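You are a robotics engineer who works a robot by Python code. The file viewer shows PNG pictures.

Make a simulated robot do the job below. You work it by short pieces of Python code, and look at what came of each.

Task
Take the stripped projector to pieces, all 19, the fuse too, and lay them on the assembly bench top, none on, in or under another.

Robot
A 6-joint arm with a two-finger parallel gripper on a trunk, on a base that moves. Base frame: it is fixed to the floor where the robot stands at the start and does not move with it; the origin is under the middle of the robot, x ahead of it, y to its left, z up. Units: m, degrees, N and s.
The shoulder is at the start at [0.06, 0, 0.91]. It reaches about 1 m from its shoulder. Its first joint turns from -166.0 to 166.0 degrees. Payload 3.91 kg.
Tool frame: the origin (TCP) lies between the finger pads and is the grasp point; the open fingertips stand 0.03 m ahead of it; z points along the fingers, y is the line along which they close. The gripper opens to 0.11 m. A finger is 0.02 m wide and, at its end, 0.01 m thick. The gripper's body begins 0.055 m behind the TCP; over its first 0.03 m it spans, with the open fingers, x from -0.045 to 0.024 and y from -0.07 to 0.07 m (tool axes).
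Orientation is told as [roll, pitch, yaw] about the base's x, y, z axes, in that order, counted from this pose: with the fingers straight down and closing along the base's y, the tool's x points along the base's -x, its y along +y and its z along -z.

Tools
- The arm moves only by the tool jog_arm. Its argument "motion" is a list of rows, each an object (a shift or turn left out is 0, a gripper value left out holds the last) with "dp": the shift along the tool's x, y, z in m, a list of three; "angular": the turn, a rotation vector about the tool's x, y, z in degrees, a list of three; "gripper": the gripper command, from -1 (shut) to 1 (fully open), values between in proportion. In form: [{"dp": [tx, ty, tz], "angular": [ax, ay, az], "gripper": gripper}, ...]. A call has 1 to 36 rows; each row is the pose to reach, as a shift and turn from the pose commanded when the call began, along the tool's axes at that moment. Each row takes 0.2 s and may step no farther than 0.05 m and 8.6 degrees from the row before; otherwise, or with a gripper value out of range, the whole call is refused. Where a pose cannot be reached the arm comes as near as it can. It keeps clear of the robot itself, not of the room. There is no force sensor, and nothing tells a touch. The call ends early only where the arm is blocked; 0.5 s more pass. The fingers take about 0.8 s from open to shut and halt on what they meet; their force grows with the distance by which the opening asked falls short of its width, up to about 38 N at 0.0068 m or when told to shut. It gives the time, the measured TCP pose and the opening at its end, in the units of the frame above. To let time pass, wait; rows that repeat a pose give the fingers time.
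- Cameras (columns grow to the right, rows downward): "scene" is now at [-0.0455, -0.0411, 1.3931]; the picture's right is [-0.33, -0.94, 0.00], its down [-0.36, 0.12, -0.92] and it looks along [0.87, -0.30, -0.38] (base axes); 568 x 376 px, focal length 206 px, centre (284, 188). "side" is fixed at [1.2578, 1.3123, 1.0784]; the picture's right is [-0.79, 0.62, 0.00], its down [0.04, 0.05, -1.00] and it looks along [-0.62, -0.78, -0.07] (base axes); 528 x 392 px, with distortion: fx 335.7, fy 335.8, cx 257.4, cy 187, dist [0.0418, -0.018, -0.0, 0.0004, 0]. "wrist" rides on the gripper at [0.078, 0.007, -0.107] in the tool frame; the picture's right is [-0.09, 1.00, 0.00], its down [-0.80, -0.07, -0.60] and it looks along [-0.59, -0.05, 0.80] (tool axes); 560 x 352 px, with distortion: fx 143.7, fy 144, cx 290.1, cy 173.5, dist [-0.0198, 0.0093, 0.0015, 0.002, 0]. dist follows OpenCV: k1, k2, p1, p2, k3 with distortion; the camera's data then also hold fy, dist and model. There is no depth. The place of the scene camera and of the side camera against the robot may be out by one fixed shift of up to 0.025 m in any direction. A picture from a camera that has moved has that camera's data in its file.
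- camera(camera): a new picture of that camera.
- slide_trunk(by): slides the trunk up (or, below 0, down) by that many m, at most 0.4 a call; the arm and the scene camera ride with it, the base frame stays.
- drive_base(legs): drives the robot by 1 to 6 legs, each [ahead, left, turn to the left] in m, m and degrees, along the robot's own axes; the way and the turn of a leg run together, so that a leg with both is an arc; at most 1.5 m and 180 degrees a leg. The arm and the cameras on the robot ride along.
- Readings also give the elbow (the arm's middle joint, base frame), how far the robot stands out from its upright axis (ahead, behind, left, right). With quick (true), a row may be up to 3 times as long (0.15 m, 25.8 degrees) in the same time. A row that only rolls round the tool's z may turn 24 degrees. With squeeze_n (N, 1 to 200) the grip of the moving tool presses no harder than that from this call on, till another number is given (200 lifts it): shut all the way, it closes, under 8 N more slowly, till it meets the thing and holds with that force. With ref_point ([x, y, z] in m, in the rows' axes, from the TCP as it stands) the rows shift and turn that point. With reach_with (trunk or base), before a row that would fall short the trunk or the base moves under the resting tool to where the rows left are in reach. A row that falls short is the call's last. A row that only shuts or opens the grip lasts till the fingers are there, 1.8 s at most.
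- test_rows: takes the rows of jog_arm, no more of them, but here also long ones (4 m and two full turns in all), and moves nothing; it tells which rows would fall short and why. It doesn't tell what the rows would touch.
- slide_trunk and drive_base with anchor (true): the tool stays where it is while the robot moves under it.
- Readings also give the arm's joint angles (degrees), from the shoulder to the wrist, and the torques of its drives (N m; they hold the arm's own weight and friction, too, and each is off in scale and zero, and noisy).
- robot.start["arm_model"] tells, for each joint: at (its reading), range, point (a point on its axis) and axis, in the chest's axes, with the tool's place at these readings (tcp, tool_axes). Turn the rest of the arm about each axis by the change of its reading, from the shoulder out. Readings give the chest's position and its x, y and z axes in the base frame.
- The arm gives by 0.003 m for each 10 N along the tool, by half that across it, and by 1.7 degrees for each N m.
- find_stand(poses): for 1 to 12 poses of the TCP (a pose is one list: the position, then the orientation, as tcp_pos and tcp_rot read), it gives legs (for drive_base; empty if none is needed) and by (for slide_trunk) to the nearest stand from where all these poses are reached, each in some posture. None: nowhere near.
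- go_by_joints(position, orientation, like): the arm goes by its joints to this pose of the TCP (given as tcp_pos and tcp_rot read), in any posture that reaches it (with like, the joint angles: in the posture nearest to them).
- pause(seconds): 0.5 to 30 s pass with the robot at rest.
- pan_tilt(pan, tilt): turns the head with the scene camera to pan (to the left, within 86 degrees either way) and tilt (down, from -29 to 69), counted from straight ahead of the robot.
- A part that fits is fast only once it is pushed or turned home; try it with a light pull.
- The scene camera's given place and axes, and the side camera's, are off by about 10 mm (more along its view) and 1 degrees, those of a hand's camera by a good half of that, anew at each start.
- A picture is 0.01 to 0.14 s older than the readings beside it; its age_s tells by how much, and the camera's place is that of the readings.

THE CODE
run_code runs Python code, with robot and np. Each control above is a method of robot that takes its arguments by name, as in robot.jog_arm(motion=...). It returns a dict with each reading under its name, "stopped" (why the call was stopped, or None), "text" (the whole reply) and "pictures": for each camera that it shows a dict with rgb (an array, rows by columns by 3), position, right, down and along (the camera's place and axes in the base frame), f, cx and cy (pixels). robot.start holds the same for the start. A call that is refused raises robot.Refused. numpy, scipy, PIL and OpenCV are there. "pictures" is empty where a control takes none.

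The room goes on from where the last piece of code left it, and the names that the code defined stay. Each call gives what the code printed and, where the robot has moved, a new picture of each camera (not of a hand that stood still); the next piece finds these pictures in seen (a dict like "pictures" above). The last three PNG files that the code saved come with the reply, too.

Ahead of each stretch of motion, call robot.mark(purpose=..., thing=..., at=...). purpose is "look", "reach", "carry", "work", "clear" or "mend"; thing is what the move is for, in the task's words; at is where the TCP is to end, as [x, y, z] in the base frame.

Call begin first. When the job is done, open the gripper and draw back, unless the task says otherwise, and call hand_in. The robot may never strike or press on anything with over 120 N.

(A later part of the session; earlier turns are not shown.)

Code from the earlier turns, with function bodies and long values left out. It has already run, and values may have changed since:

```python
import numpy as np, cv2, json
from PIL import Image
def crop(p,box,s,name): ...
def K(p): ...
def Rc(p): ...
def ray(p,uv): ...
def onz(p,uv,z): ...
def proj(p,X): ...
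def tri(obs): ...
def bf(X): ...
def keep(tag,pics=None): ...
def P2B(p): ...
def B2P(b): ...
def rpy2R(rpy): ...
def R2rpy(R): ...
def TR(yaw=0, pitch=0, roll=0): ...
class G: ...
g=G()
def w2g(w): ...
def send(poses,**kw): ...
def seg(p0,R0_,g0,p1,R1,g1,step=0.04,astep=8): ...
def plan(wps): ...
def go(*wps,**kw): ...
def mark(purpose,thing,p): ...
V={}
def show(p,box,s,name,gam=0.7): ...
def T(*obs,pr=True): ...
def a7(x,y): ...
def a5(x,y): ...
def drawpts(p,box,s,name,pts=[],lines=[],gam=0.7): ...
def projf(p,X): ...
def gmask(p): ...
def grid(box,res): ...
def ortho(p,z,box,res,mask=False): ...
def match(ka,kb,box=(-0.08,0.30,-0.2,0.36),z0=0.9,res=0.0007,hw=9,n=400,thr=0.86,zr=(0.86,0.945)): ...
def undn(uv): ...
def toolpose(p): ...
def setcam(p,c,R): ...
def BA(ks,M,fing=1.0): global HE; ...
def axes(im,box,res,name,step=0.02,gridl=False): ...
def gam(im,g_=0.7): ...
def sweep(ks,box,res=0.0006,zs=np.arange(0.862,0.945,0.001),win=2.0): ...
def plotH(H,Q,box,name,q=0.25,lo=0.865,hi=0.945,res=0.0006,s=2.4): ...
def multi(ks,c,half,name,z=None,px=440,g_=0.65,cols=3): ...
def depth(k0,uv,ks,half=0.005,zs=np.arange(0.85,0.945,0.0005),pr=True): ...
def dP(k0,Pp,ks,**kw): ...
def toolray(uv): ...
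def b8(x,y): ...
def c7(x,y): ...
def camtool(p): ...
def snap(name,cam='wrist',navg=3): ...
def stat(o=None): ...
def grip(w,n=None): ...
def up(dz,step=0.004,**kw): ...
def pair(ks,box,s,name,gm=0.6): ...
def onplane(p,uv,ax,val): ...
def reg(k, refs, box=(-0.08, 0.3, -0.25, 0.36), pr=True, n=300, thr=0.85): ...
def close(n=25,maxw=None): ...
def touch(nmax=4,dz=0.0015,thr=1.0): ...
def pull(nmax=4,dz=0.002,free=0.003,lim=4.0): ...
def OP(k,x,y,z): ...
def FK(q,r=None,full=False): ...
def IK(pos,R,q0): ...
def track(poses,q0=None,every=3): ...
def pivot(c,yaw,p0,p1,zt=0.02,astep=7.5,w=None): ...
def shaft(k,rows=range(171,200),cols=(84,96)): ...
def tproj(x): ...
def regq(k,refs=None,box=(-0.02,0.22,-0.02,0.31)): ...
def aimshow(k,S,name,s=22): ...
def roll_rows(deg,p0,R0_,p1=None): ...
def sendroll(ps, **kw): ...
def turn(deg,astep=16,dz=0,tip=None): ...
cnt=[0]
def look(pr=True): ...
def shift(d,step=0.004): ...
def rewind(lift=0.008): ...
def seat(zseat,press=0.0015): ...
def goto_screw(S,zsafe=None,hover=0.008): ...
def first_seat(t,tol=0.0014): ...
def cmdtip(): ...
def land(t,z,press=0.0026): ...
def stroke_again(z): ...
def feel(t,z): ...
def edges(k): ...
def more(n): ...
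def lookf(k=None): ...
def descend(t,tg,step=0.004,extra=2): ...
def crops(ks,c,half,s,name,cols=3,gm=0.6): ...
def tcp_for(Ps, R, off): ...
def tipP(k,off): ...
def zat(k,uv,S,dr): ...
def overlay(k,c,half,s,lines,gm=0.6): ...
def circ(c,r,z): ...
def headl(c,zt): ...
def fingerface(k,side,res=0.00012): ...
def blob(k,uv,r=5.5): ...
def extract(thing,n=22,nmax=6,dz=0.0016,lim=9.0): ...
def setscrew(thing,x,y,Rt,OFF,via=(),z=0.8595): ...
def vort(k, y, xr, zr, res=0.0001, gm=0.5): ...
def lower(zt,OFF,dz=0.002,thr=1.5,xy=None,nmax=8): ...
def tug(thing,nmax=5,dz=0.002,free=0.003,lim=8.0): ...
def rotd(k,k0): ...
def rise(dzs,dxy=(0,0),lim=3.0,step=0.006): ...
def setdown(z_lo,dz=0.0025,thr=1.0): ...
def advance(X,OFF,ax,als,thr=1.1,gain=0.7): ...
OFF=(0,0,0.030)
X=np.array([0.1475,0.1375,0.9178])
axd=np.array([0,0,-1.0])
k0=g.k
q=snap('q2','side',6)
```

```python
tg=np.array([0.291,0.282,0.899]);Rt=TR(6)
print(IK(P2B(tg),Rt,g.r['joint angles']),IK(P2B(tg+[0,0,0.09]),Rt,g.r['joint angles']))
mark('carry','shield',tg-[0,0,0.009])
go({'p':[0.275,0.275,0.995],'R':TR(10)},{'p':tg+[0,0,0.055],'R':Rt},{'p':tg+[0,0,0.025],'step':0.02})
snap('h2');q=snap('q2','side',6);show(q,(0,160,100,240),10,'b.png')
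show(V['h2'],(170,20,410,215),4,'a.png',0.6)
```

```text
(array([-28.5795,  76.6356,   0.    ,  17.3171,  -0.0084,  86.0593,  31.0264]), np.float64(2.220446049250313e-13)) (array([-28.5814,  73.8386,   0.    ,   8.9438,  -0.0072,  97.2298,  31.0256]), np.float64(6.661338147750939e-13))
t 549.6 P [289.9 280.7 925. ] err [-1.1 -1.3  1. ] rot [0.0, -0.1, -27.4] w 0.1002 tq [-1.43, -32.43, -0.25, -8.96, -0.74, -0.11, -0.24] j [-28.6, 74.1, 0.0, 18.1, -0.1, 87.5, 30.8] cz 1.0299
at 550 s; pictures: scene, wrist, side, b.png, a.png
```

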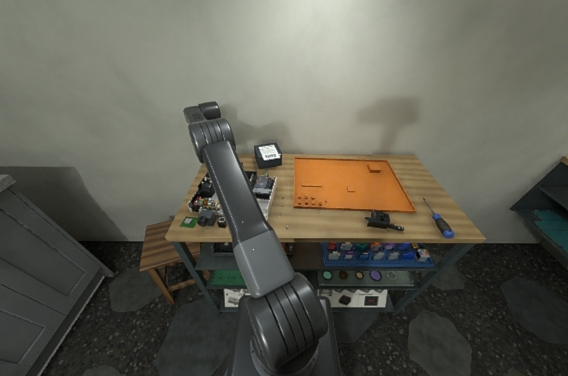

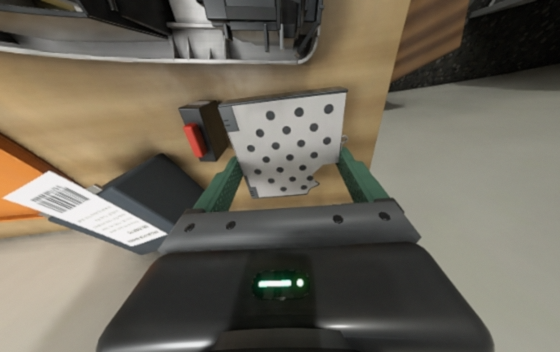

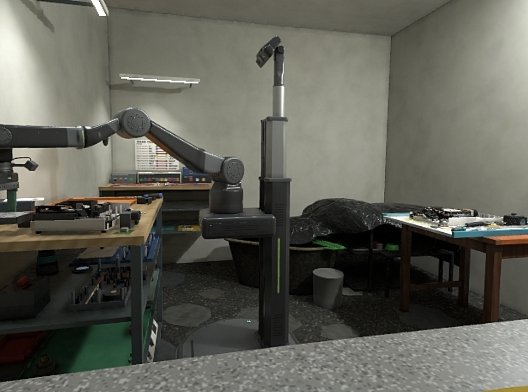

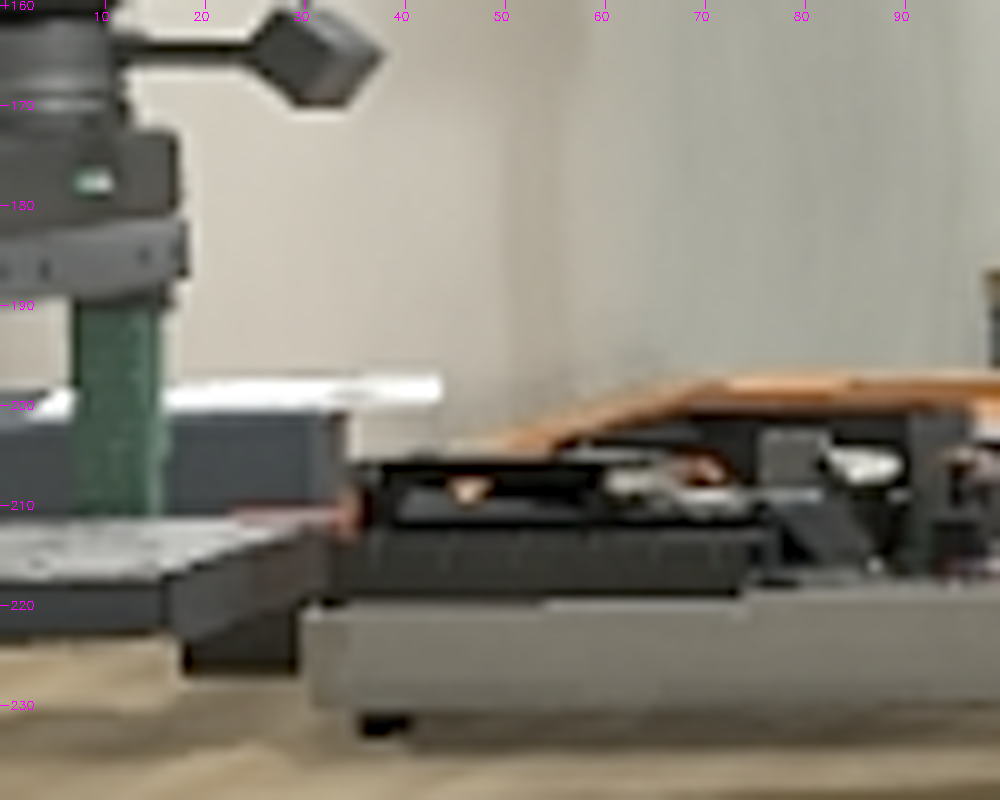

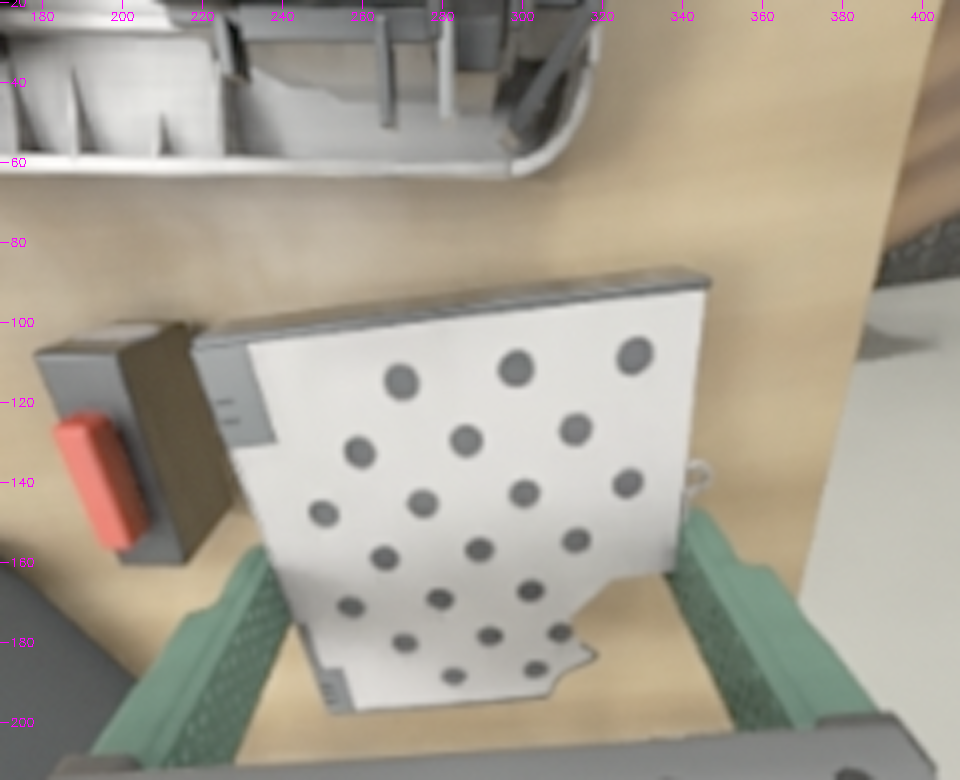

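```python
go({'p':tg+[0,0,0.008],'step':0.012},{'p':tg-[0,0,0.003],'step':0.006})
ok=setdown(0.882,dz=0.002,thr=1.2);print(ok)
if ok:
    up(0.001)
    mark('clear','shield',B2P(g.pos)+[-0.02,-0.02,0.09])
    grip(0.11,200)
    b0=B2P(g.pos)
    go({'p':b0+[0,0,0.025],'step':0.013},{'p':b0+[-0.015,-0.01,0.09]})
    snap('h3');show(V['h3'],(170,20,410,215),4,'a.png',0.6)
```

```text
t 550.8 P [290.2 279.6 896.4] err [-0.8 -2.4  0.4] rot [-0.2, -0.1, -27.8] w 0.1002 tq [-0.45, -32.9, -0.23, -8.37, -0.9, -0.1, -0.22] j [-28.6, 75.6, 0.0, 19.6, -0.2, 84.7, 31.3] cz 1.0299
t 551.3 P [289.  282.6 894.3] err [-2.   0.6  0.3] rot [-0.2, -0.1, -27.8] w 0.1002 tq [-0.89, -33.19, 0.03, -8.75, -0.99, 0.02, -0.24] j [-28.6, 75.8, 0.0, 19.5, -0.2, 84.6, 31.3] cz 1.0299
t 552.1 P [289.4 279.9 892. ] err [-1.6 -2.1  0. ] rot [-0.2, -0.1, -27.8] w 0.1002 tq [-0.52, -33.03, -0.16, -8.87, -0.89, -0.04, -0.27] j [-28.6, 75.7, 0.0, 20.0, -0.2, 84.1, 31.3] cz 1.0299
t 552.5 P [290.4 280.7 889.7] err [-0.6 -1.3 -0.3] rot [-0.2, -0.1, -27.8] w 0.1002 tq [-0.53, -33.63, -0.1, -8.14, -0.92, -0.1, -0.27] j [-28.5, 76.0, 0.0, 19.6, -0.2, 84.3, 31.2] cz 1.0299
t 553.0 P [289.9 279.3 890.1] err [-1.1 -2.7  2.1] rot [0.0, 0.0, -27.9] w 0.1002 tq [-1.53, -30.35, -0.11, -7.54, -0.48, 0.08, -0.27] j [-28.5, 76.1, 0.0, 19.6, 0.0, 84.3, 31.2] cz 1.03
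True
t 553.4 P [289.7 279.4 890. ] err [-1.3 -2.6  1. ] rot [0.0, 0.1, -27.9] w 0.1002 tq [-1.42, -32.41, -0.05, -7.61, -0.89, -0.06, -0.22] j [-28.5, 76.1, 0.0, 19.5, 0.1, 84.4, 31.2] cz 1.0299
t 554.0 P [289.7 279.4 889.7] err [-1.3 -2.6  0.7] rot [0.0, 0.1, -27.9] w 0.1101 tq [-1.01, -33.2, 0.0, -8.15, -0.93, -0.11, -0.2] j [-28.5, 76.1, 0.0, 19.5, 0.1, 84.4, 31.2] cz 1.0299
t 555.3 P [272.6 271.7 978.1] err [-3.4 -0.3 -0.9] rot [-0.1, 0.0, -27.9] w 0.1101 tq [-0.93, -31.92, 0.05, -8.49, -0.79, -0.05, -0.21] j [-28.7, 68.2, 0.0, 22.2, 0.0, 89.7, 31.4] cz 1.0298
at 555 s; pictures: scene, wrist, side, a.png
```

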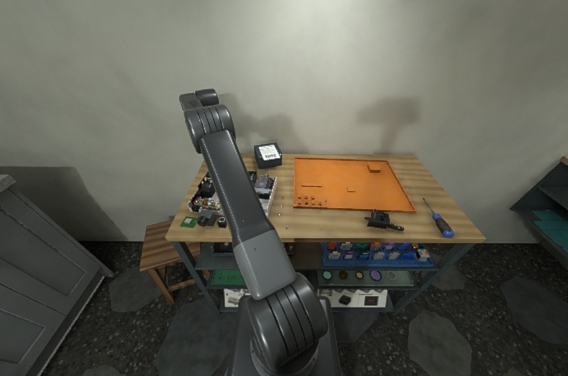

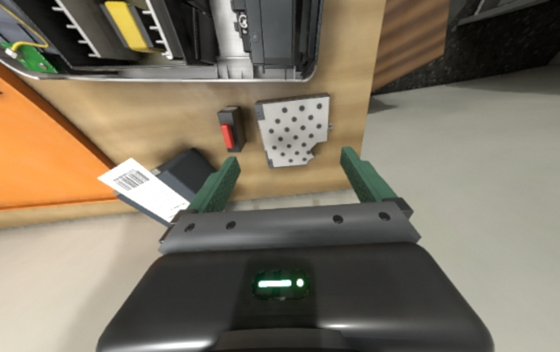

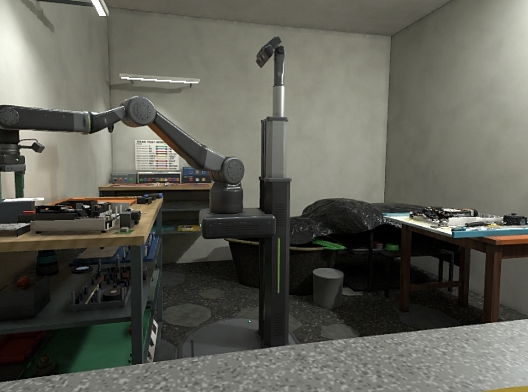

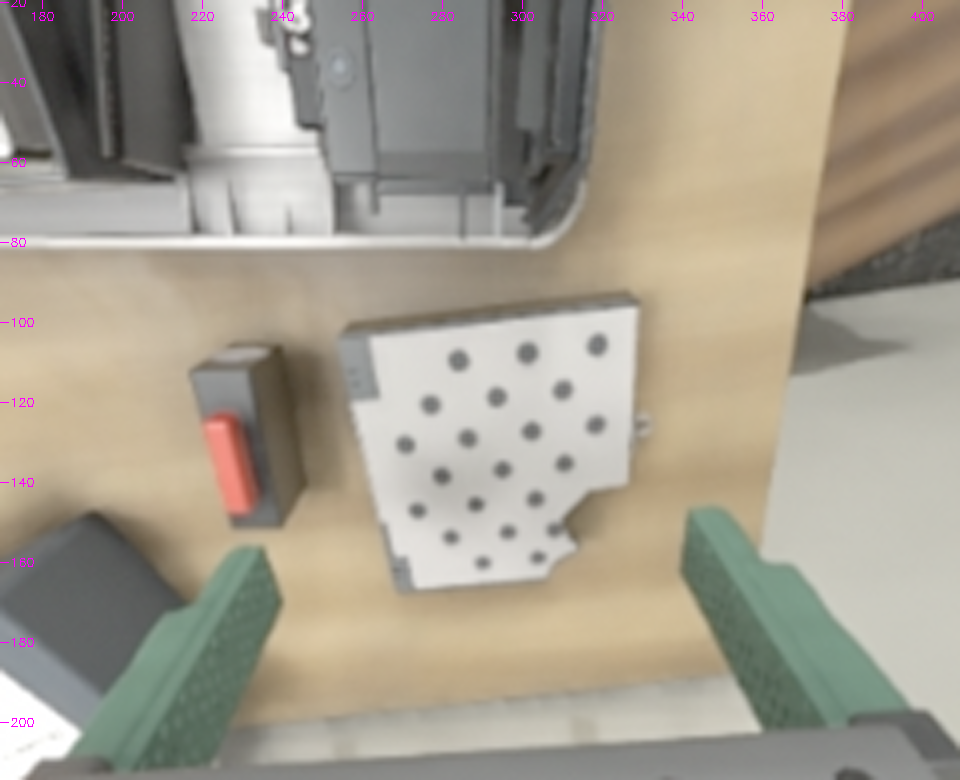

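```python
mark('reach','power supply board',(0.145,0.13,0.93))
go({'p':[0.215,0.195,0.99],'R':TR(4),'w':0.09})
snap('h4',navg=4)
go({'p':[0.155,0.13,0.99],'R':TR(2),'w':0.07})
snap('h5',navg=4)
REF3=['w1','w3','e1','t127','t140','t112','f1','w5','st']
def regm(k,refs,mask):
    # register on what has not moved: mask(P point)->keep
    global match
    m0=match
    def m1(ka,kb,**kw):
        out=[]
        for m in m0(ka,kb,**kw):
            X_,_=tri([(V[ka],m[0]),(V[kb],m[1])])
            if mask(B2P(X_)): out.append(m)
        return out
    match=m1
    try: return reg(k,refs,box=(-0.02,0.22,-0.02,0.31),n=250)
    finally: match=m0
notshield=lambda X_:not(0.09<X_[0]<0.205 and 0.07<X_[1]<0.19 and X_[2]>0.9)
for k in['h3','h4','h5']: regm(k,['w1','w2','w3','w5','e1','t140','t112','f1','e63'],notshield)
multi(['h4','h5'],(0.140,0.125,0.910),(0.075,0.085),'a.png',g_=0.45,px=660,cols=2)
show(V['h4'],(90,10,330,200),5,'b.png',0.45)
show(V['h5'],(190,50,390,210),6,'c.png',0.45)
```

```text
t 556.3 P [211.5 194.5 988.7] err [-3.5 -0.5 -1.3] rot [0.2, 0.0, -29.7] w 0.0901 tq [-0.2, -26.86, -0.12, -8.3, -0.89, 0.06, -0.24] j [-26.6, 52.4, 0.0, 51.8, 0.1, 75.6, 31.2] cz 1.0303
t 557.3 P [152.7 128.3 990.3] err [-2.3 -1.7  0.3] rot [0.1, -0.2, -31.5] w 0.0702 tq [0.04, -22.77, -0.18, -7.32, -0.83, 0.04, -0.27] j [-24.4, 42.1, 0.0, 70.8, 0.0, 66.8, 30.7] cz 1.0303
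h3 shift [ 0.51 -0.7   0.17] [-0.01  0.01  0.07] n 24 med 0.212 tcp [274.2 270.5 977.7]
h4 shift [ 0.75 -0.6   0.64] [ 0.05  0.06 -0.21] n 281 med 0.167 tcp [212.9 193.8 989.2]
h5 shift [ 0.43 -0.83 -0.02] [-0.13  0.07 -0.19] n 346 med 0.182 tcp [153.8 126.7 990.1]
at 557 s; pictures: scene, wrist, side, a.png, b.png, c.png
```

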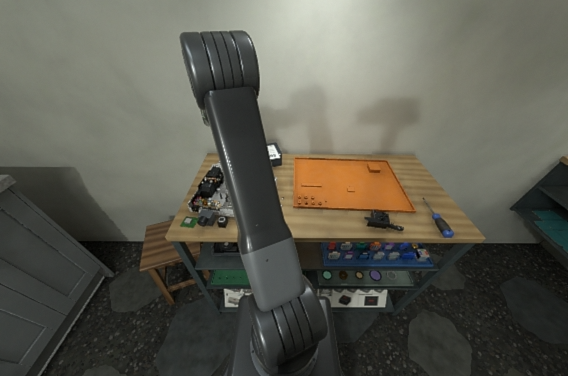

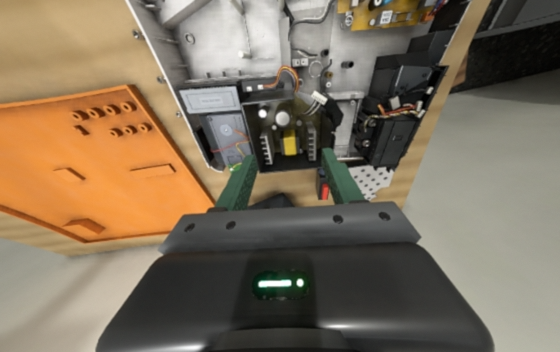

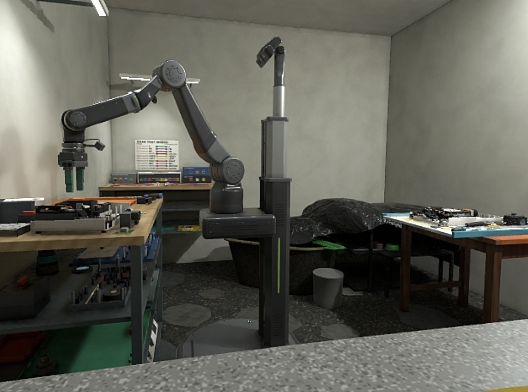

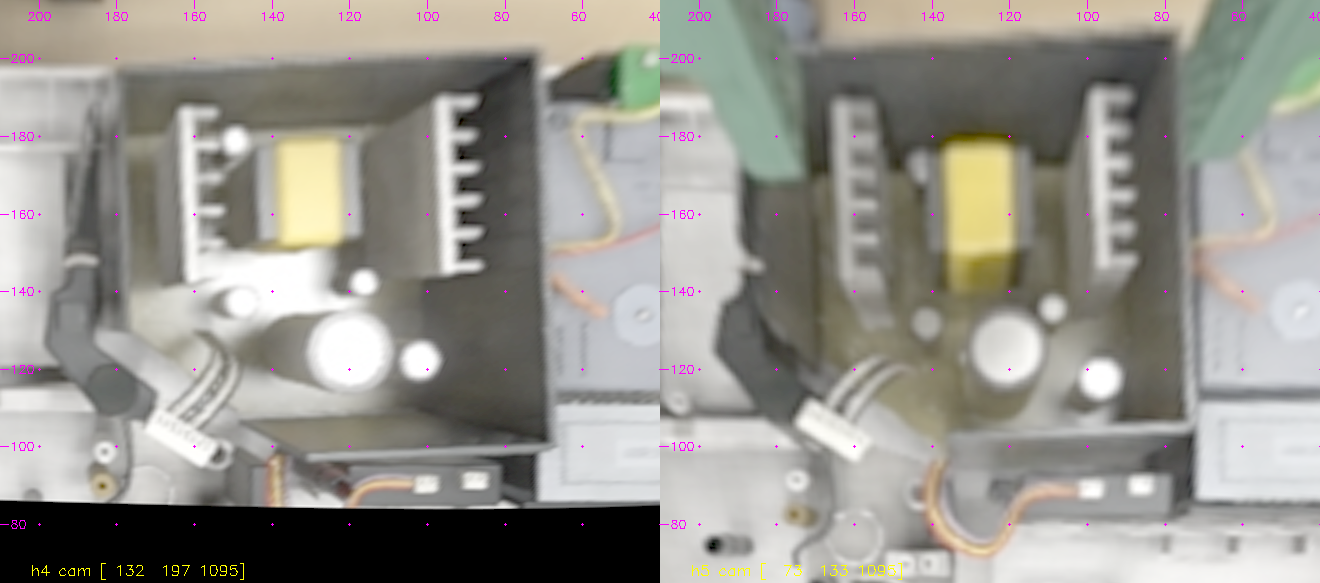

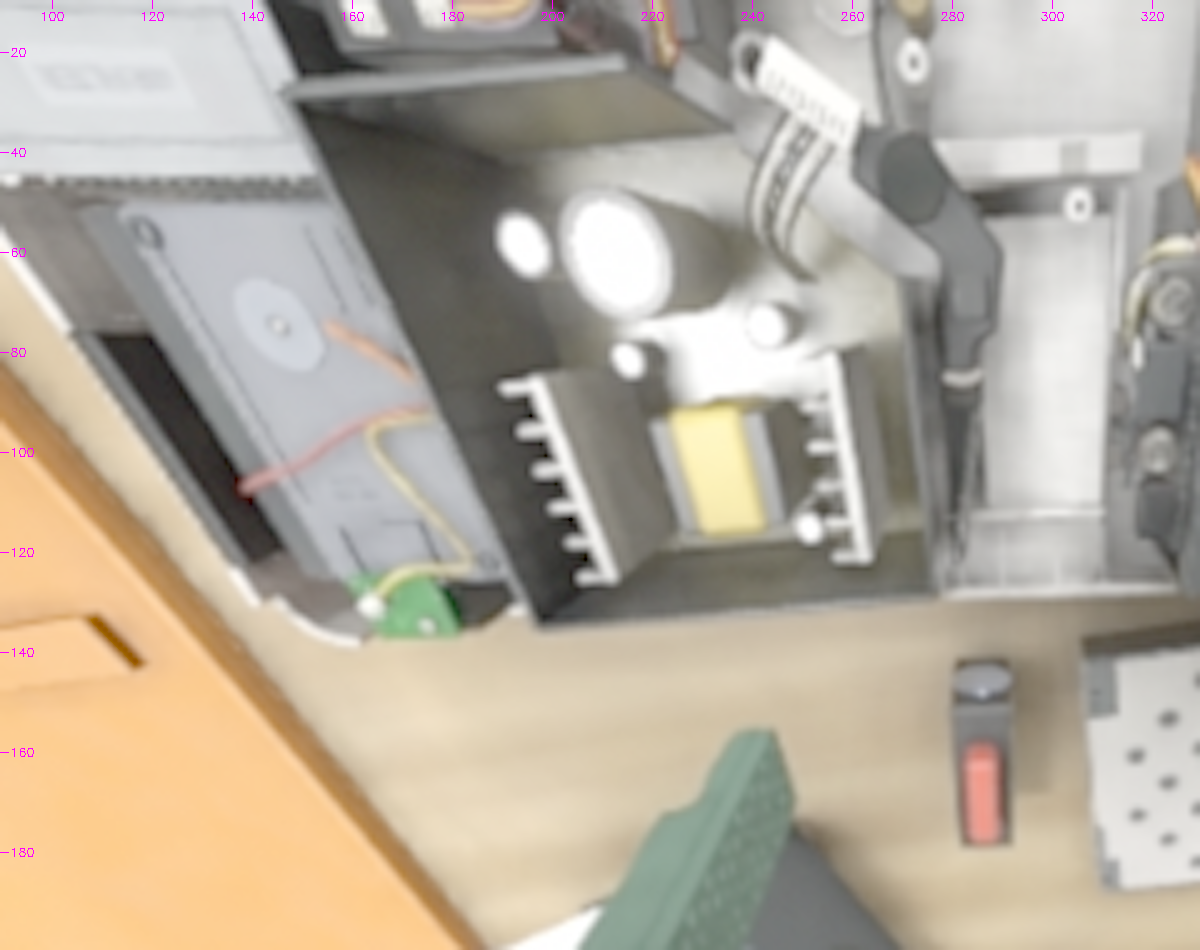

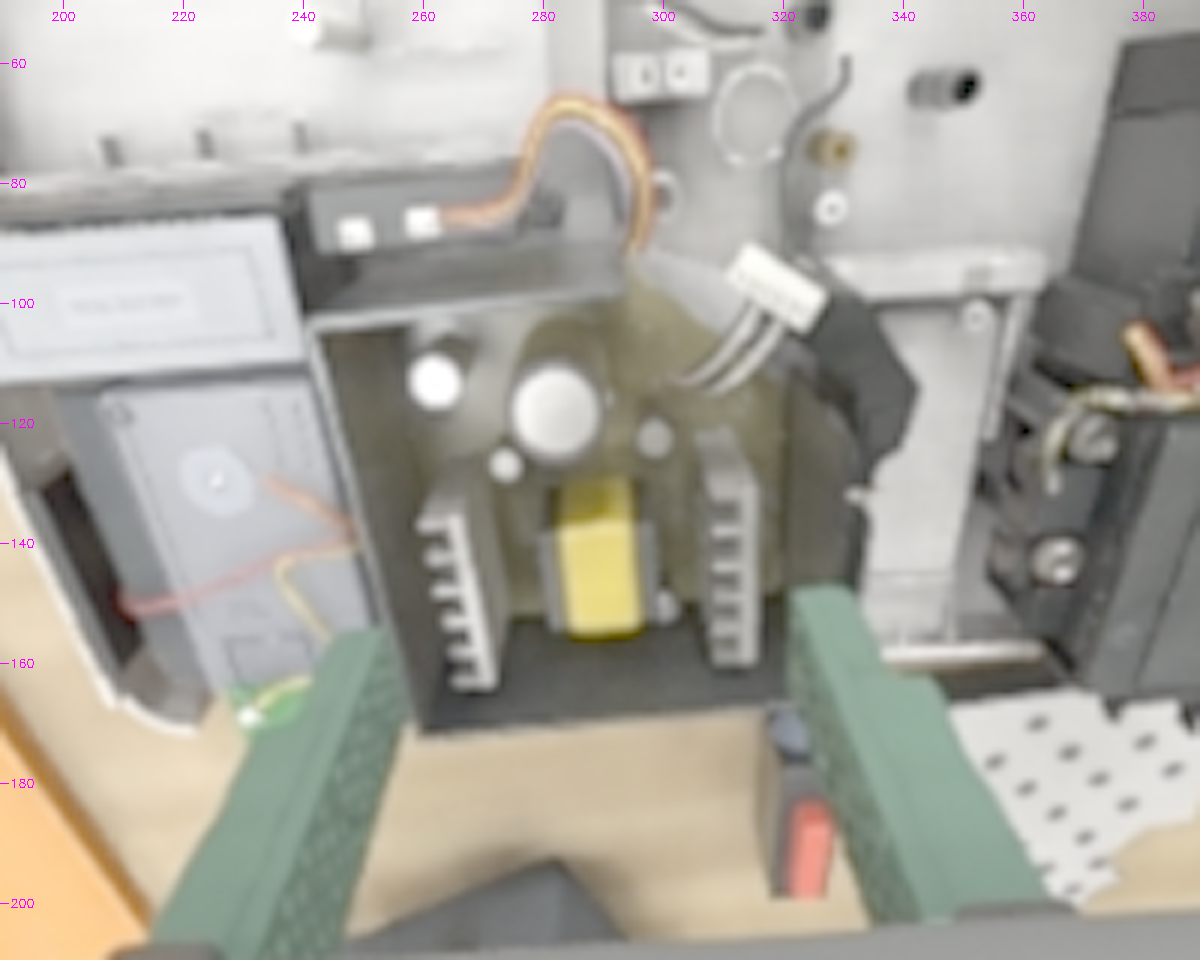

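```python
for uv in [(228,92),(239,91),(233,116),(242,115),(212,60),(194,58),(215,81),(243,74),(251,115),(257,81),(263,121),(198,85),(212,125),(197,134),(148,28),(214,22),(272,44),(281,85)]:
    print(uv,end=' ');depth('h4',uv,['h5'],half=0.005)
print(T(('h4',(197,134.5)),('h5',(259,171.5))),T(('h4',(147,28)),('h5',(241,103))))
print(T(('h4',(224,91.5)),('h5',(283,137.5))),T(('h4',(238,90.5)),('h5',(295,136.5))),T(('h4',(229.5,116.5)),('h5',(284.5,155))),T(('h4',(242.5,115.5)),('h5',(296,154.5))))
multi(['h4','h5'],(0.160,0.130,0.905),(0.045,0.045),'a.png',g_=0.5,px=660,cols=2)
```

```text
(228, 92) [154.3 122.3 896. ] ncc [0.66] each [896.]
(239, 91) [158.6 122.2 851. ] ncc [0.57] each [851.]
(233, 116) [181.  123.4 902. ] ncc [0.96] each [902.]
(242, 115) [179.8 135.8 903.5] ncc [0.89] each [903.5]
(212, 60) [123.7 118.9 909. ] ncc [0.3] each [909.]
(194, 58) [120.7  93.5 894. ] ncc [0.98] each [894.]
(215, 81) [142.9 106.1 886.5] ncc [0.89] each [886.5]
(243, 74) [137.  143.1 890.5] ncc [0.8] each [890.5]
(251, 115) [184.2 143.2 887.5] ncc [0.8] each [887.5]
(257, 81) [142.9 163.4 917. ] ncc [0.71] each [917.]
(263, 121) [185.2 163.6 914. ] ncc [0.95] each [914.]
(198, 85) [144.6  97.9 913. ] ncc [0.83] each [913.]
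(212, 125) [187.8  98.7 914. ] ncc [0.93] each [914.]
(197, 134) [194.2  83.  926. ] ncc [0.89] each [926.]
(148, 28) [100.3  70.4 911.5] ncc [0.64] each [911.5]
(214, 22) [ 89.  114.8 866. ] ncc [0.15] each [866.]
(272, 44) [113.9 181.7 913.5] ncc [0.79] each [913.5]
(281, 85) [148.1 188.  908. ] ncc [0.56] each [908.]
[0.1962 0.0803 0.9225] [(np.float64(-0.1), np.float64(0.1)), (np.float64(0.0), np.float64(-0.1))]
[0.1023 0.0777 0.9231] [(np.float64(0.0), np.float64(-0.1)), (np.float64(-0.0), np.float64(0.1))]
[0.1962 0.0803 0.9225] [0.1023 0.0777 0.9231]
[0.1534 0.1195 0.9021] [(np.float64(-0.3), np.float64(0.5)), (np.float64(0.3), np.float64(-0.4))]
[0.1528 0.1365 0.9025] [(np.float64(-0.3), np.float64(0.4)), (np.float64(0.2), np.float64(-0.3))]
[0.1812 0.1193 0.9038] [(np.float64(-0.1), np.float64(0.1)), (np.float64(0.1), np.float64(-0.1))]
[0.1801 0.1368 0.9057] [(np.float64(-0.2), np.float64(0.2)), (np.float64(0.1), np.float64(-0.2))]
[0.1534 0.1195 0.9021] [0.1528 0.1365 0.9025] [0.1812 0.1193 0.9038] [0.1801 0.1368 0.9057]
at 557 s; pictures: a.png
```

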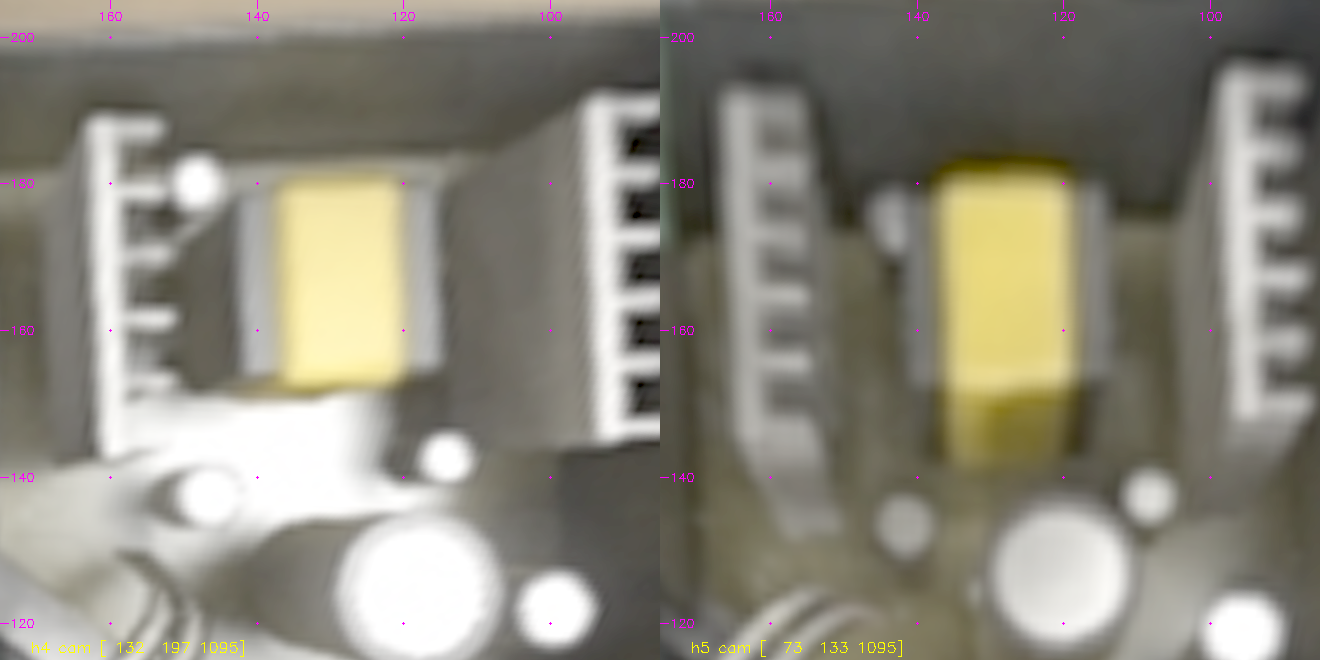

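```python
REF2=['w1','w3','h4','h5','t140','t112','t148']
_reg=reg
def lookf(k=None):
    cnt[0]+=1;k=k or 't%d'%cnt[0];snap(k,navg=2);g.k=k
    global match
    m0=match
    def m1(ka,kb,**kw):
        out=[]
        for m in m0(ka,kb,**kw):
            X_,_=tri([(V[ka],m[0]),(V[kb],m[1])])
            if g.mask(B2P(X_)): out.append(m)
        return out
    match=m1
    try: t=reg(k,REF2,box=(-0.02,0.22,-0.02,0.31),n=150,pr=False)
    except Exception as e: print('reg failed',e);t=B2P(camtool(V[k])[0])
    finally: match=m0
    print('  ',k,'tcp',(t*1000).round(1),'cmd',(B2P(g.pos)*1000).round(1));return t
g.mask=lambda X_:X_[2]<0.924 or X_[1]>0.2
Rt=TR(91.6);tg=np.array([0.1478,0.122,0.944]);mark('reach','power supply board',tg)
go({'p':tg+[0,0.0015,0.03],'R':Rt,'w':0.108},{'p':tg+[0,0.0015,0.016],'step':0.01})
t=lookf()
multi([g.k,'h4'],(0.148,0.125,0.923),(0.07,0.06),'a.png',g_=0.5,px=600,cols=2)
```

```text
t 560.5 P [147.3 120.6 958.8] err [-0.5 -2.9 -1.2] rot [0.1, 0.1, 58.1] w 0.108 tq [-0.92, -23.01, 0.18, -6.73, -0.8, -0.06, -0.18] j [-24.3, 43.5, 0.0, 74.0, -0.1, 62.6, -58.8] cz 1.0303
   t163 tcp [148.7 121.  959.7] cmd [147.8 123.5 960. ]
at 561 s; pictures: scene, wrist, side, a.png
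```

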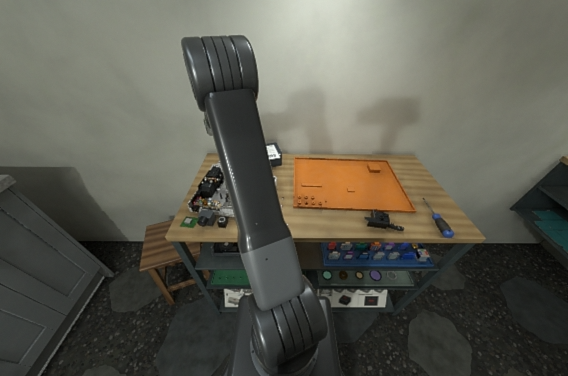

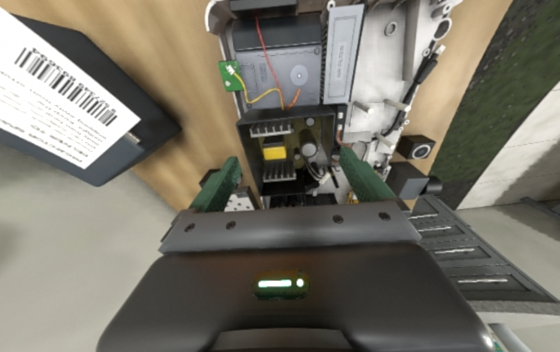

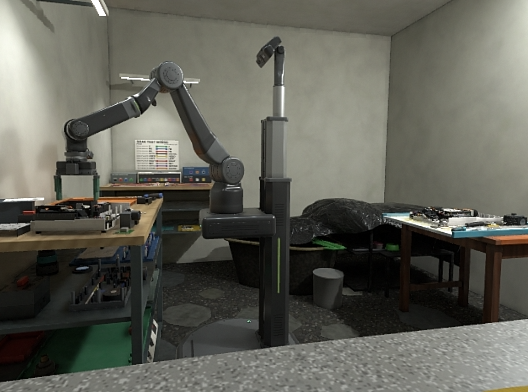

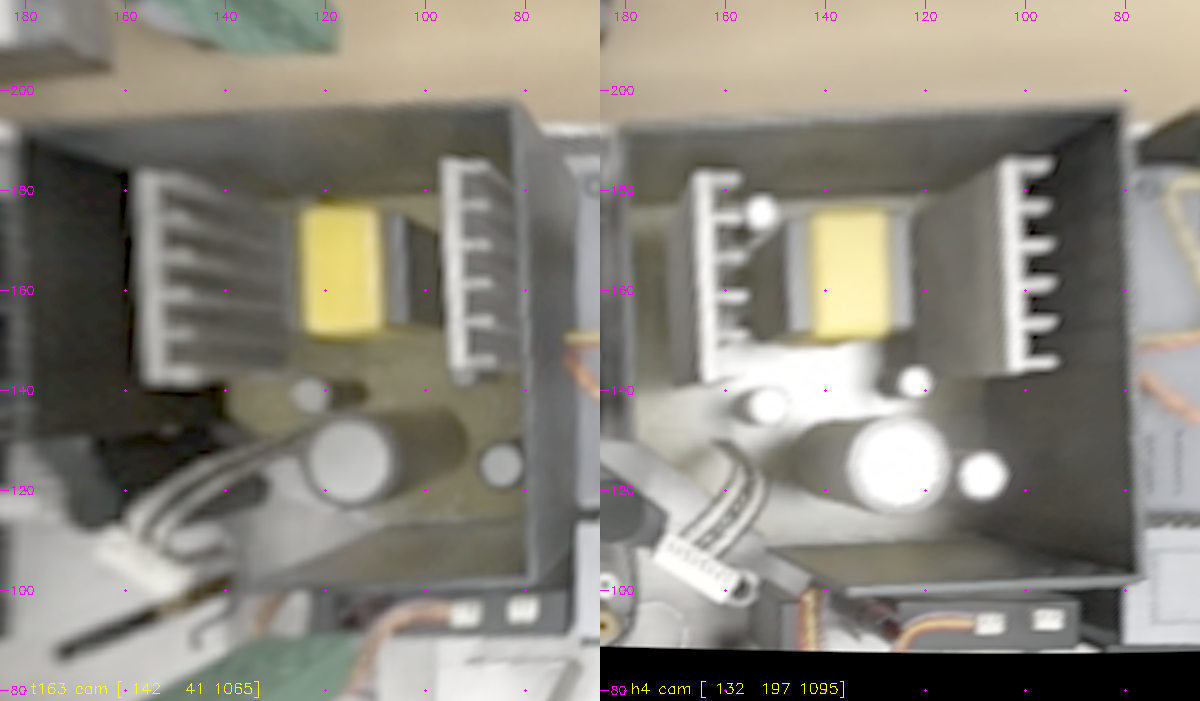

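```python
OFF=(0,0,0.030);X=np.array([0.1478,0.122,0.9148])
ok=advance(X,OFF,axd,[-0.006,0.0])
close(36,0.101)
snap('h6');k0='h6'
if 0.09<g.r['grip_width']<0.102: print(tug('power supply board',nmax=6,lim=10))
snap('h7')
pair(['h6','h7'],(200,20,400,215),3.4,'a.png',0.5)
```

```text
t 561.6 P [145.4 122.8 950.1] err [-1.7 -1.5 -1. ] rot [0.1, 0.2, 58.1] w 0.108 tq [-1.06, -23.55, -0.34, -6.44, -0.81, -0.12, -0.24] j [-24.5, 44.2, 0.0, 74.4, -0.1, 61.4, -58.6] cz 1.0303
   t164 tcp [147.7 122.  950.4] cmd [147.2 124.3 951.1]
   lat [ 0.  -0.1  0. ] along -5.6
t 562.2 P [146.1 122.7 944.8] err [-1.  -1.7 -0.7] rot [0.1, 0.2, 58.1] w 0.108 tq [-0.51, -23.18, -0.05, -6.67, -0.71, 0.09, -0.25] j [-24.5, 44.7, 0.0, 74.5, -0.1, 60.9, -58.6] cz 1.0303
   t165 tcp [148.5 123.1 945.2] cmd [147.2 124.3 945.5]
   lat [0.7 1.  0. ] along -0.4
t 563.3 P [145.8 122.3 945. ] err [-1.4 -2.  -0.5] rot [0.2, 0.2, 58.1] w 0.0964 tq [-2.09, -23.51, -0.18, -6.63, -0.39, -0.19, -0.21] j [-24.5, 44.7, 0.0, 74.5, -0.1, 61.0, -58.6] cz 1.0303
t 563.7 P [145.8 122.3 945. ] err [-1.4 -2.  -2.5] rot [0.2, 0.2, 58.1] w 0.0964 tq [-2.16, -24.95, -0.32, -7.7, -0.35, 0.24, -0.3] j [-24.5, 44.7, 0.0, 74.5, -0.1, 61.0, -58.6] cz 1.0303
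t 564.1 P [146.1 122.5 945.3] err [-1.1 -1.8 -4.2] rot [0.1, 0.2, 58.1] w 0.0961 tq [-2.57, -27.55, -0.09, -8.0, -0.78, 0.54, -0.05] j [-24.6, 44.5, 0.0, 74.8, -0.1, 60.8, -58.6] cz 1.0296
t 564.5 P [144.5 123.9 946.7] err [-2.7 -0.5 -4.8] rot [0.1, 0.2, 58.1] w 0.0962 tq [-2.17, -30.65, -0.23, -9.88, -1.26, -0.03, -0.16] j [-24.6, 44.4, 0.0, 75.0, -0.2, 60.7, -58.5] cz 1.0295
t 565.0 P [144.7 123.6 949.3] err [-2.5 -0.7 -4.2] rot [-0.7, 0.6, 58.2] w 0.0962 tq [-1.08, -31.18, -0.17, -11.31, -1.15, 0.04, -0.19] j [-24.9, 44.0, 0.0, 75.4, -0.9, 60.3, -58.0] cz 1.0296
t 565.6 P [145.4 124.6 950.8] err [-1.7  0.3 -4.7] rot [-0.3, 0.4, 57.9] w 0.0962 tq [-0.23, -31.8, -0.23, -11.51, -1.4, 0.09, -0.22] j [-24.7, 44.1, 0.0, 74.9, -0.6, 60.8, -58.1] cz 1.0296
t 566.3 P [146.3 124.2 951.6] err [-0.9 -0.1 -5.9] rot [-0.4, 0.5, 57.8] w 0.0962 tq [-0.16, -31.5, 0.09, -11.41, -1.55, 0.18, -0.29] j [-24.7, 43.9, 0.0, 74.9, -0.8, 61.0, -57.9] cz 1.0296
False
at 566 s; pictures: scene, wrist, side, a.png
```

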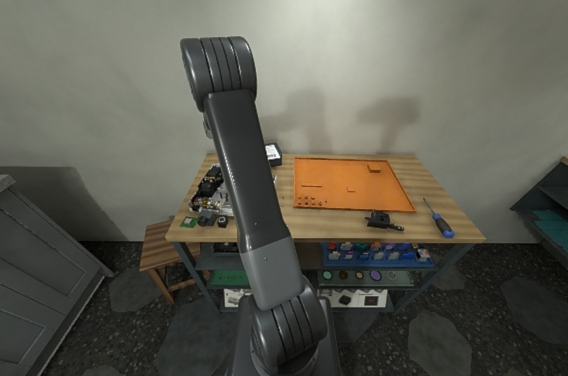

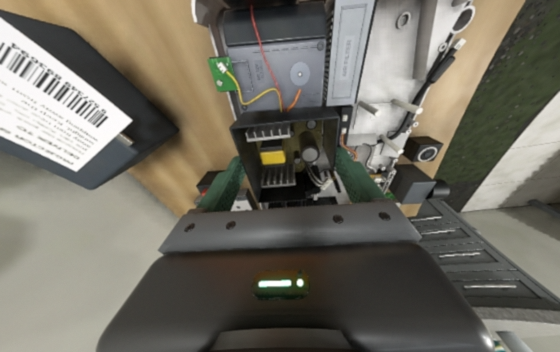

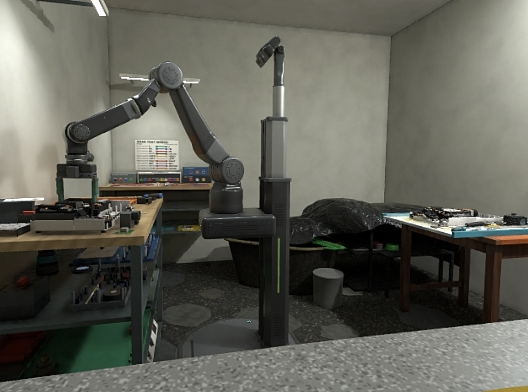

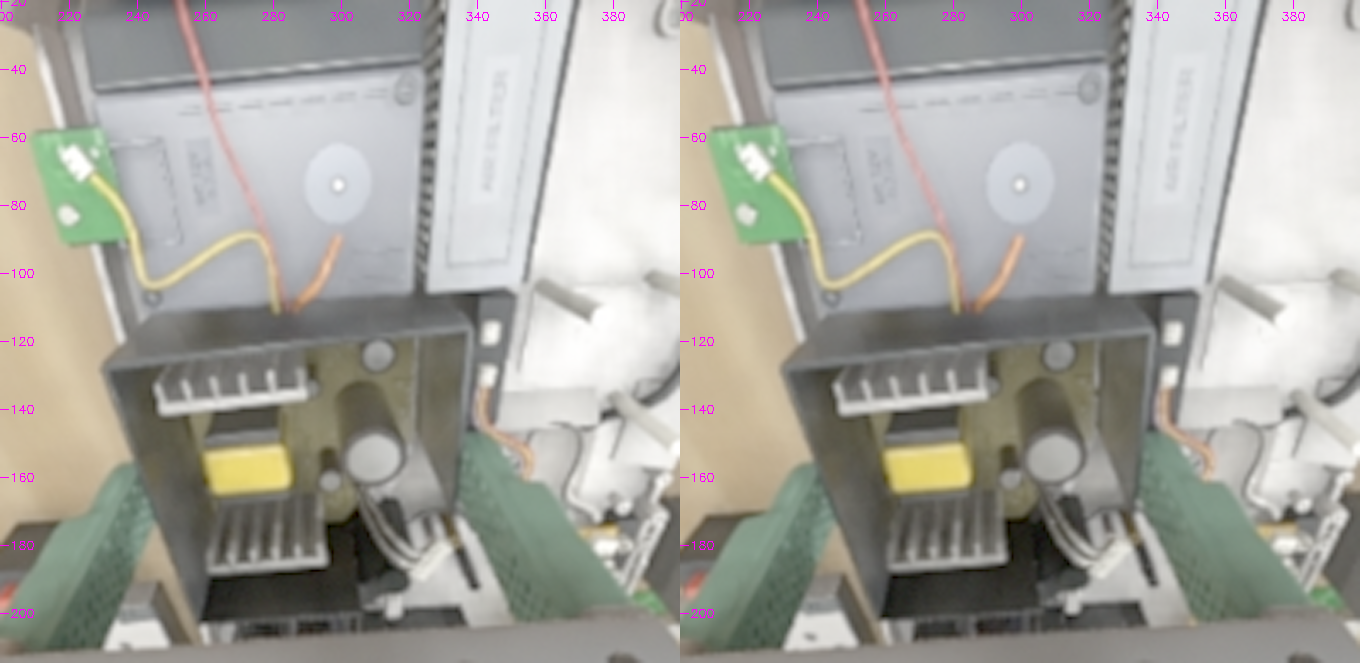

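```python
mark('mend','projector chassis',B2P(V['h6']['cmd'][0]))
go({'p':B2P(V['h6']['cmd'][0]),'step':0.002})
grip(0.108,200)
snap('h8',navg=4)
a_=V['t165']['rgb'].astype(float);b_=V['h8']['rgb'].astype(float)
Image.fromarray(np.clip(np.dstack([a_.mean(2),b_.mean(2),b_.mean(2)]),0,255).astype(np.uint8)).resize((1120,704),Image.BICUBIC).save('a.png')
```

```text
t 567.6 P [145.7 122.2 945.6] err [-1.4 -2.2  0.1] rot [0.1, 0.3, 58.2] w 0.0962 tq [-2.78, -23.69, 0.05, -7.47, -0.75, -2.18, 0.54] j [-24.5, 44.7, 0.0, 74.6, -0.2, 60.8, -58.7] cz 1.0303
t 568.4 P [145.5 123.9 945. ] err [-1.6 -0.4 -0.5] rot [0.0, -0.1, 58.2] w 0.1083 tq [-0.39, -22.95, -0.1, -6.24, -0.64, -0.12, -0.27] j [-24.4, 44.7, 0.0, 74.6, 0.2, 60.6, -59.0] cz 1.0301
at 568 s; pictures: scene, wrist, side, a.png
```

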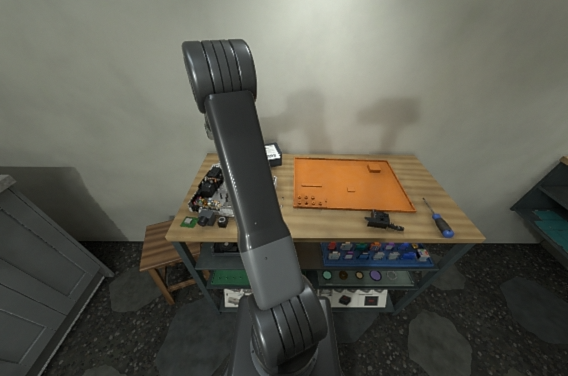

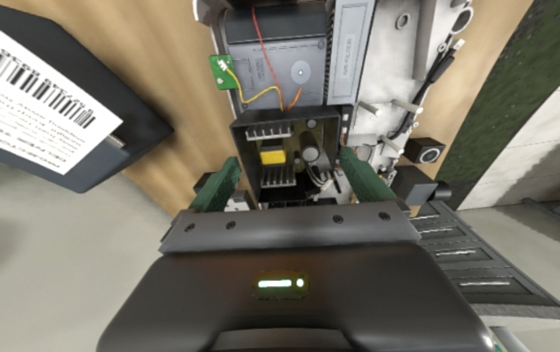

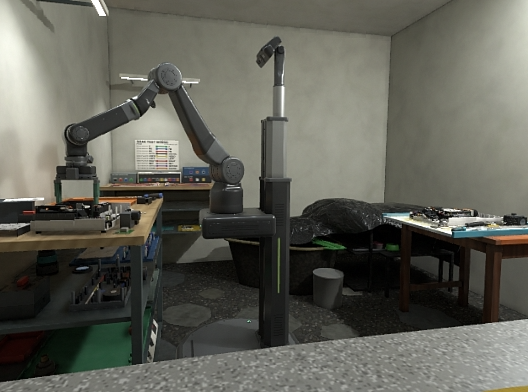

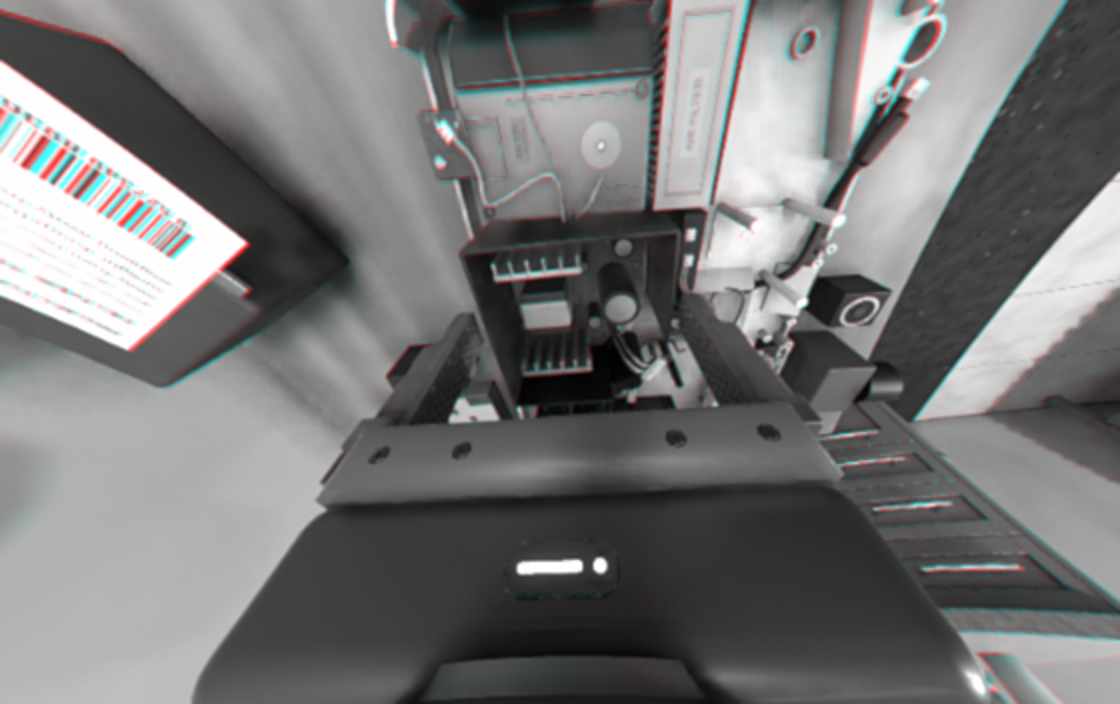

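```python
g.mask=lambda X_:X_[2]<0.924 or X_[1]>0.2
REF2=['w1','w3','w5','h4','h5','t112','t148']
for k in ['t157','t160','t163','t165','h8','st','h1']: regm(k,['w1','w4','w5','h4','h5','t112'],g.mask)
ks=['h5','h4','t163','st','w5','w4']
for Pp in [(99,40,910),(88,8,910),(111,8,910),(88,70,910),(111,70,910),(134,52,910),(121,32,910),(183,69,908),(160,45,910),(150,27,908),(195,37,905),(198,47,905),(186,35,905),(160,8,900),(150,2,900),(112,3,900),(150,14,900)]:
    print(Pp,end=' ');dP('t157',Pp,ks,half=0.004)
multi(['t157','t163','h5','st','w5','h4'],(0.138,0.038,0.908),(0.07,0.05),'a.png',g_=0.5,px=420)
show(V['t163'],(205,0,395,125),6,'b.png',0.55)
```

```text
t157 shift [ 1.13 -0.32 -0.45] [ 0.05 -0.09 -0.11] n 74 med 0.28 tcp [149.4 137.8 964.4]
t160 shift [ 0.73 -1.14 -0.11] [ 0.05 -0.13 -0.05] n 63 med 0.31 tcp [147.3 137.8 947. ]
t163 shift [ 0.8  -0.74  0.19] [ 0.05 -0.14 -0.21] n 138 med 0.206 tcp [148.6 120.5 960. ]
t165 shift [ 1.9  -0.44  0.14] [ 0.06 -0.13 -0.21] n 124 med 0.282 tcp [148.5 122.5 945.3]
h8 shift [ 2.76 -0.83 -0.19] [-0.01 -0.11  0.02] n 119 med 0.325 tcp [148.5 123.  944.6]
st shift [ 0.48 -1.32 -0.08] [-0.03  0.05  0.05] n 116 med 0.21 tcp [116.  -44.7 955.8]
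h1 shift [ 2.07 -0.42 -0.59] [-0.04 -0.16 -0.19] n 146 med 0.432 tcp [ 147.3  137.1 1004.3]
(99, 40, 910) [ 99.4  40.2 911.5] ncc [0.83 0.86 0.94 0.78 0.92 0.5 ] each [912.  911.  910.5 912.  911.  852.5]
(88, 8, 910) [ 67.5 -10.5 850. ] ncc [0. 0. 0. 0. 0. 0.] each [850. 850. 850. 850. 850. 850.]
(111, 8, 910) [ 99.1 -10.5 850. ] ncc [0. 0. 0. 0. 0. 0.] each [850. 850. 850. 850. 850. 850.]
(88, 70, 910) [ 88.  70. 910.] ncc [0.62 0.61 0.79 0.58 0.72 0.61] each [911.  911.  902.  944.  908.  909.5]
(111, 70, 910) [111.4  69.8 912. ] ncc [0.85 0.65 0.94 0.88 0.94 0.82] each [851.5 916.5 914.5 911.5 909.5 911. ]
(134, 52, 910) [134.1  52.1 912.5] ncc [0.95 0.92 0.99 0.94 0.99 0.97] each [912.5 885.5 914.  913.5 911.5 913. ]
(121, 32, 910) [121.3  32.4 912.5] ncc [0.88 0.96 0.94 0.87 0.93 0.86] each [912.5 912.5 910.  912.5 910.  913. ]
(183, 69, 908) [181.6  68.6 913.5] ncc [0.13 0.52 0.65 0.3  0.71 0.44] each [943.  914.  913.  854.5 910.5 911.5]
(160, 45, 910) [159.4  45.4 915.5] ncc [0.68 0.24 0.81 0.36 0.92 0.3 ] each [917.  883.  914.5 898.  910.  927.5]
(150, 27, 908) [149.8  27.8 912.5] ncc [0.89 0.85 0.93 0.7  0.92 0.87] each [913.5 913.5 909.5 910.5 927.5 917. ]
(195, 37, 905) [190.4  38.8 919.5] ncc [0.85 0.81 0.96 0.87 0.93 0.88] each [919.5 918.5 918.5 919.5 918.5 919.5]
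(198, 47, 905) [194.1  47.7 916.5] ncc [-0.3   0.94  0.98  0.75  0.92  0.88] each [850.  916.5 915.  916.5 921.  916.5]
(186, 35, 905) [183.5  36.3 914.5] ncc [0.8  0.67 0.87 0.74 0.74 0.56] each [915.  914.5 914.5 915.5 925.5 909.5]
(160, 8, 900) [155.6  20.5 943. ] ncc [-0.32  0.23  0.18  0.05  0.25  0.33] each [850.  944.  940.5 944.5 944.5 944. ]
(150, 2, 900) [152.2 -14.2 850. ] ncc [0. 0. 0. 0. 0. 0.] each [850. 850. 850. 850. 850. 850.]
(112, 3, 900) [103. -13. 850.] ncc [0. 0. 0. 0. 0. 0.] each [850. 850. 850. 850. 850. 850.]
(150, 14, 900) [150.   13.7 899. ] ncc [0.56 0.93 0.83 0.87 0.71 0.8 ] each [915.5 909.  880.5 902.5 944.5 868. ]
at 568 s; pictures: a.png, b.png
```

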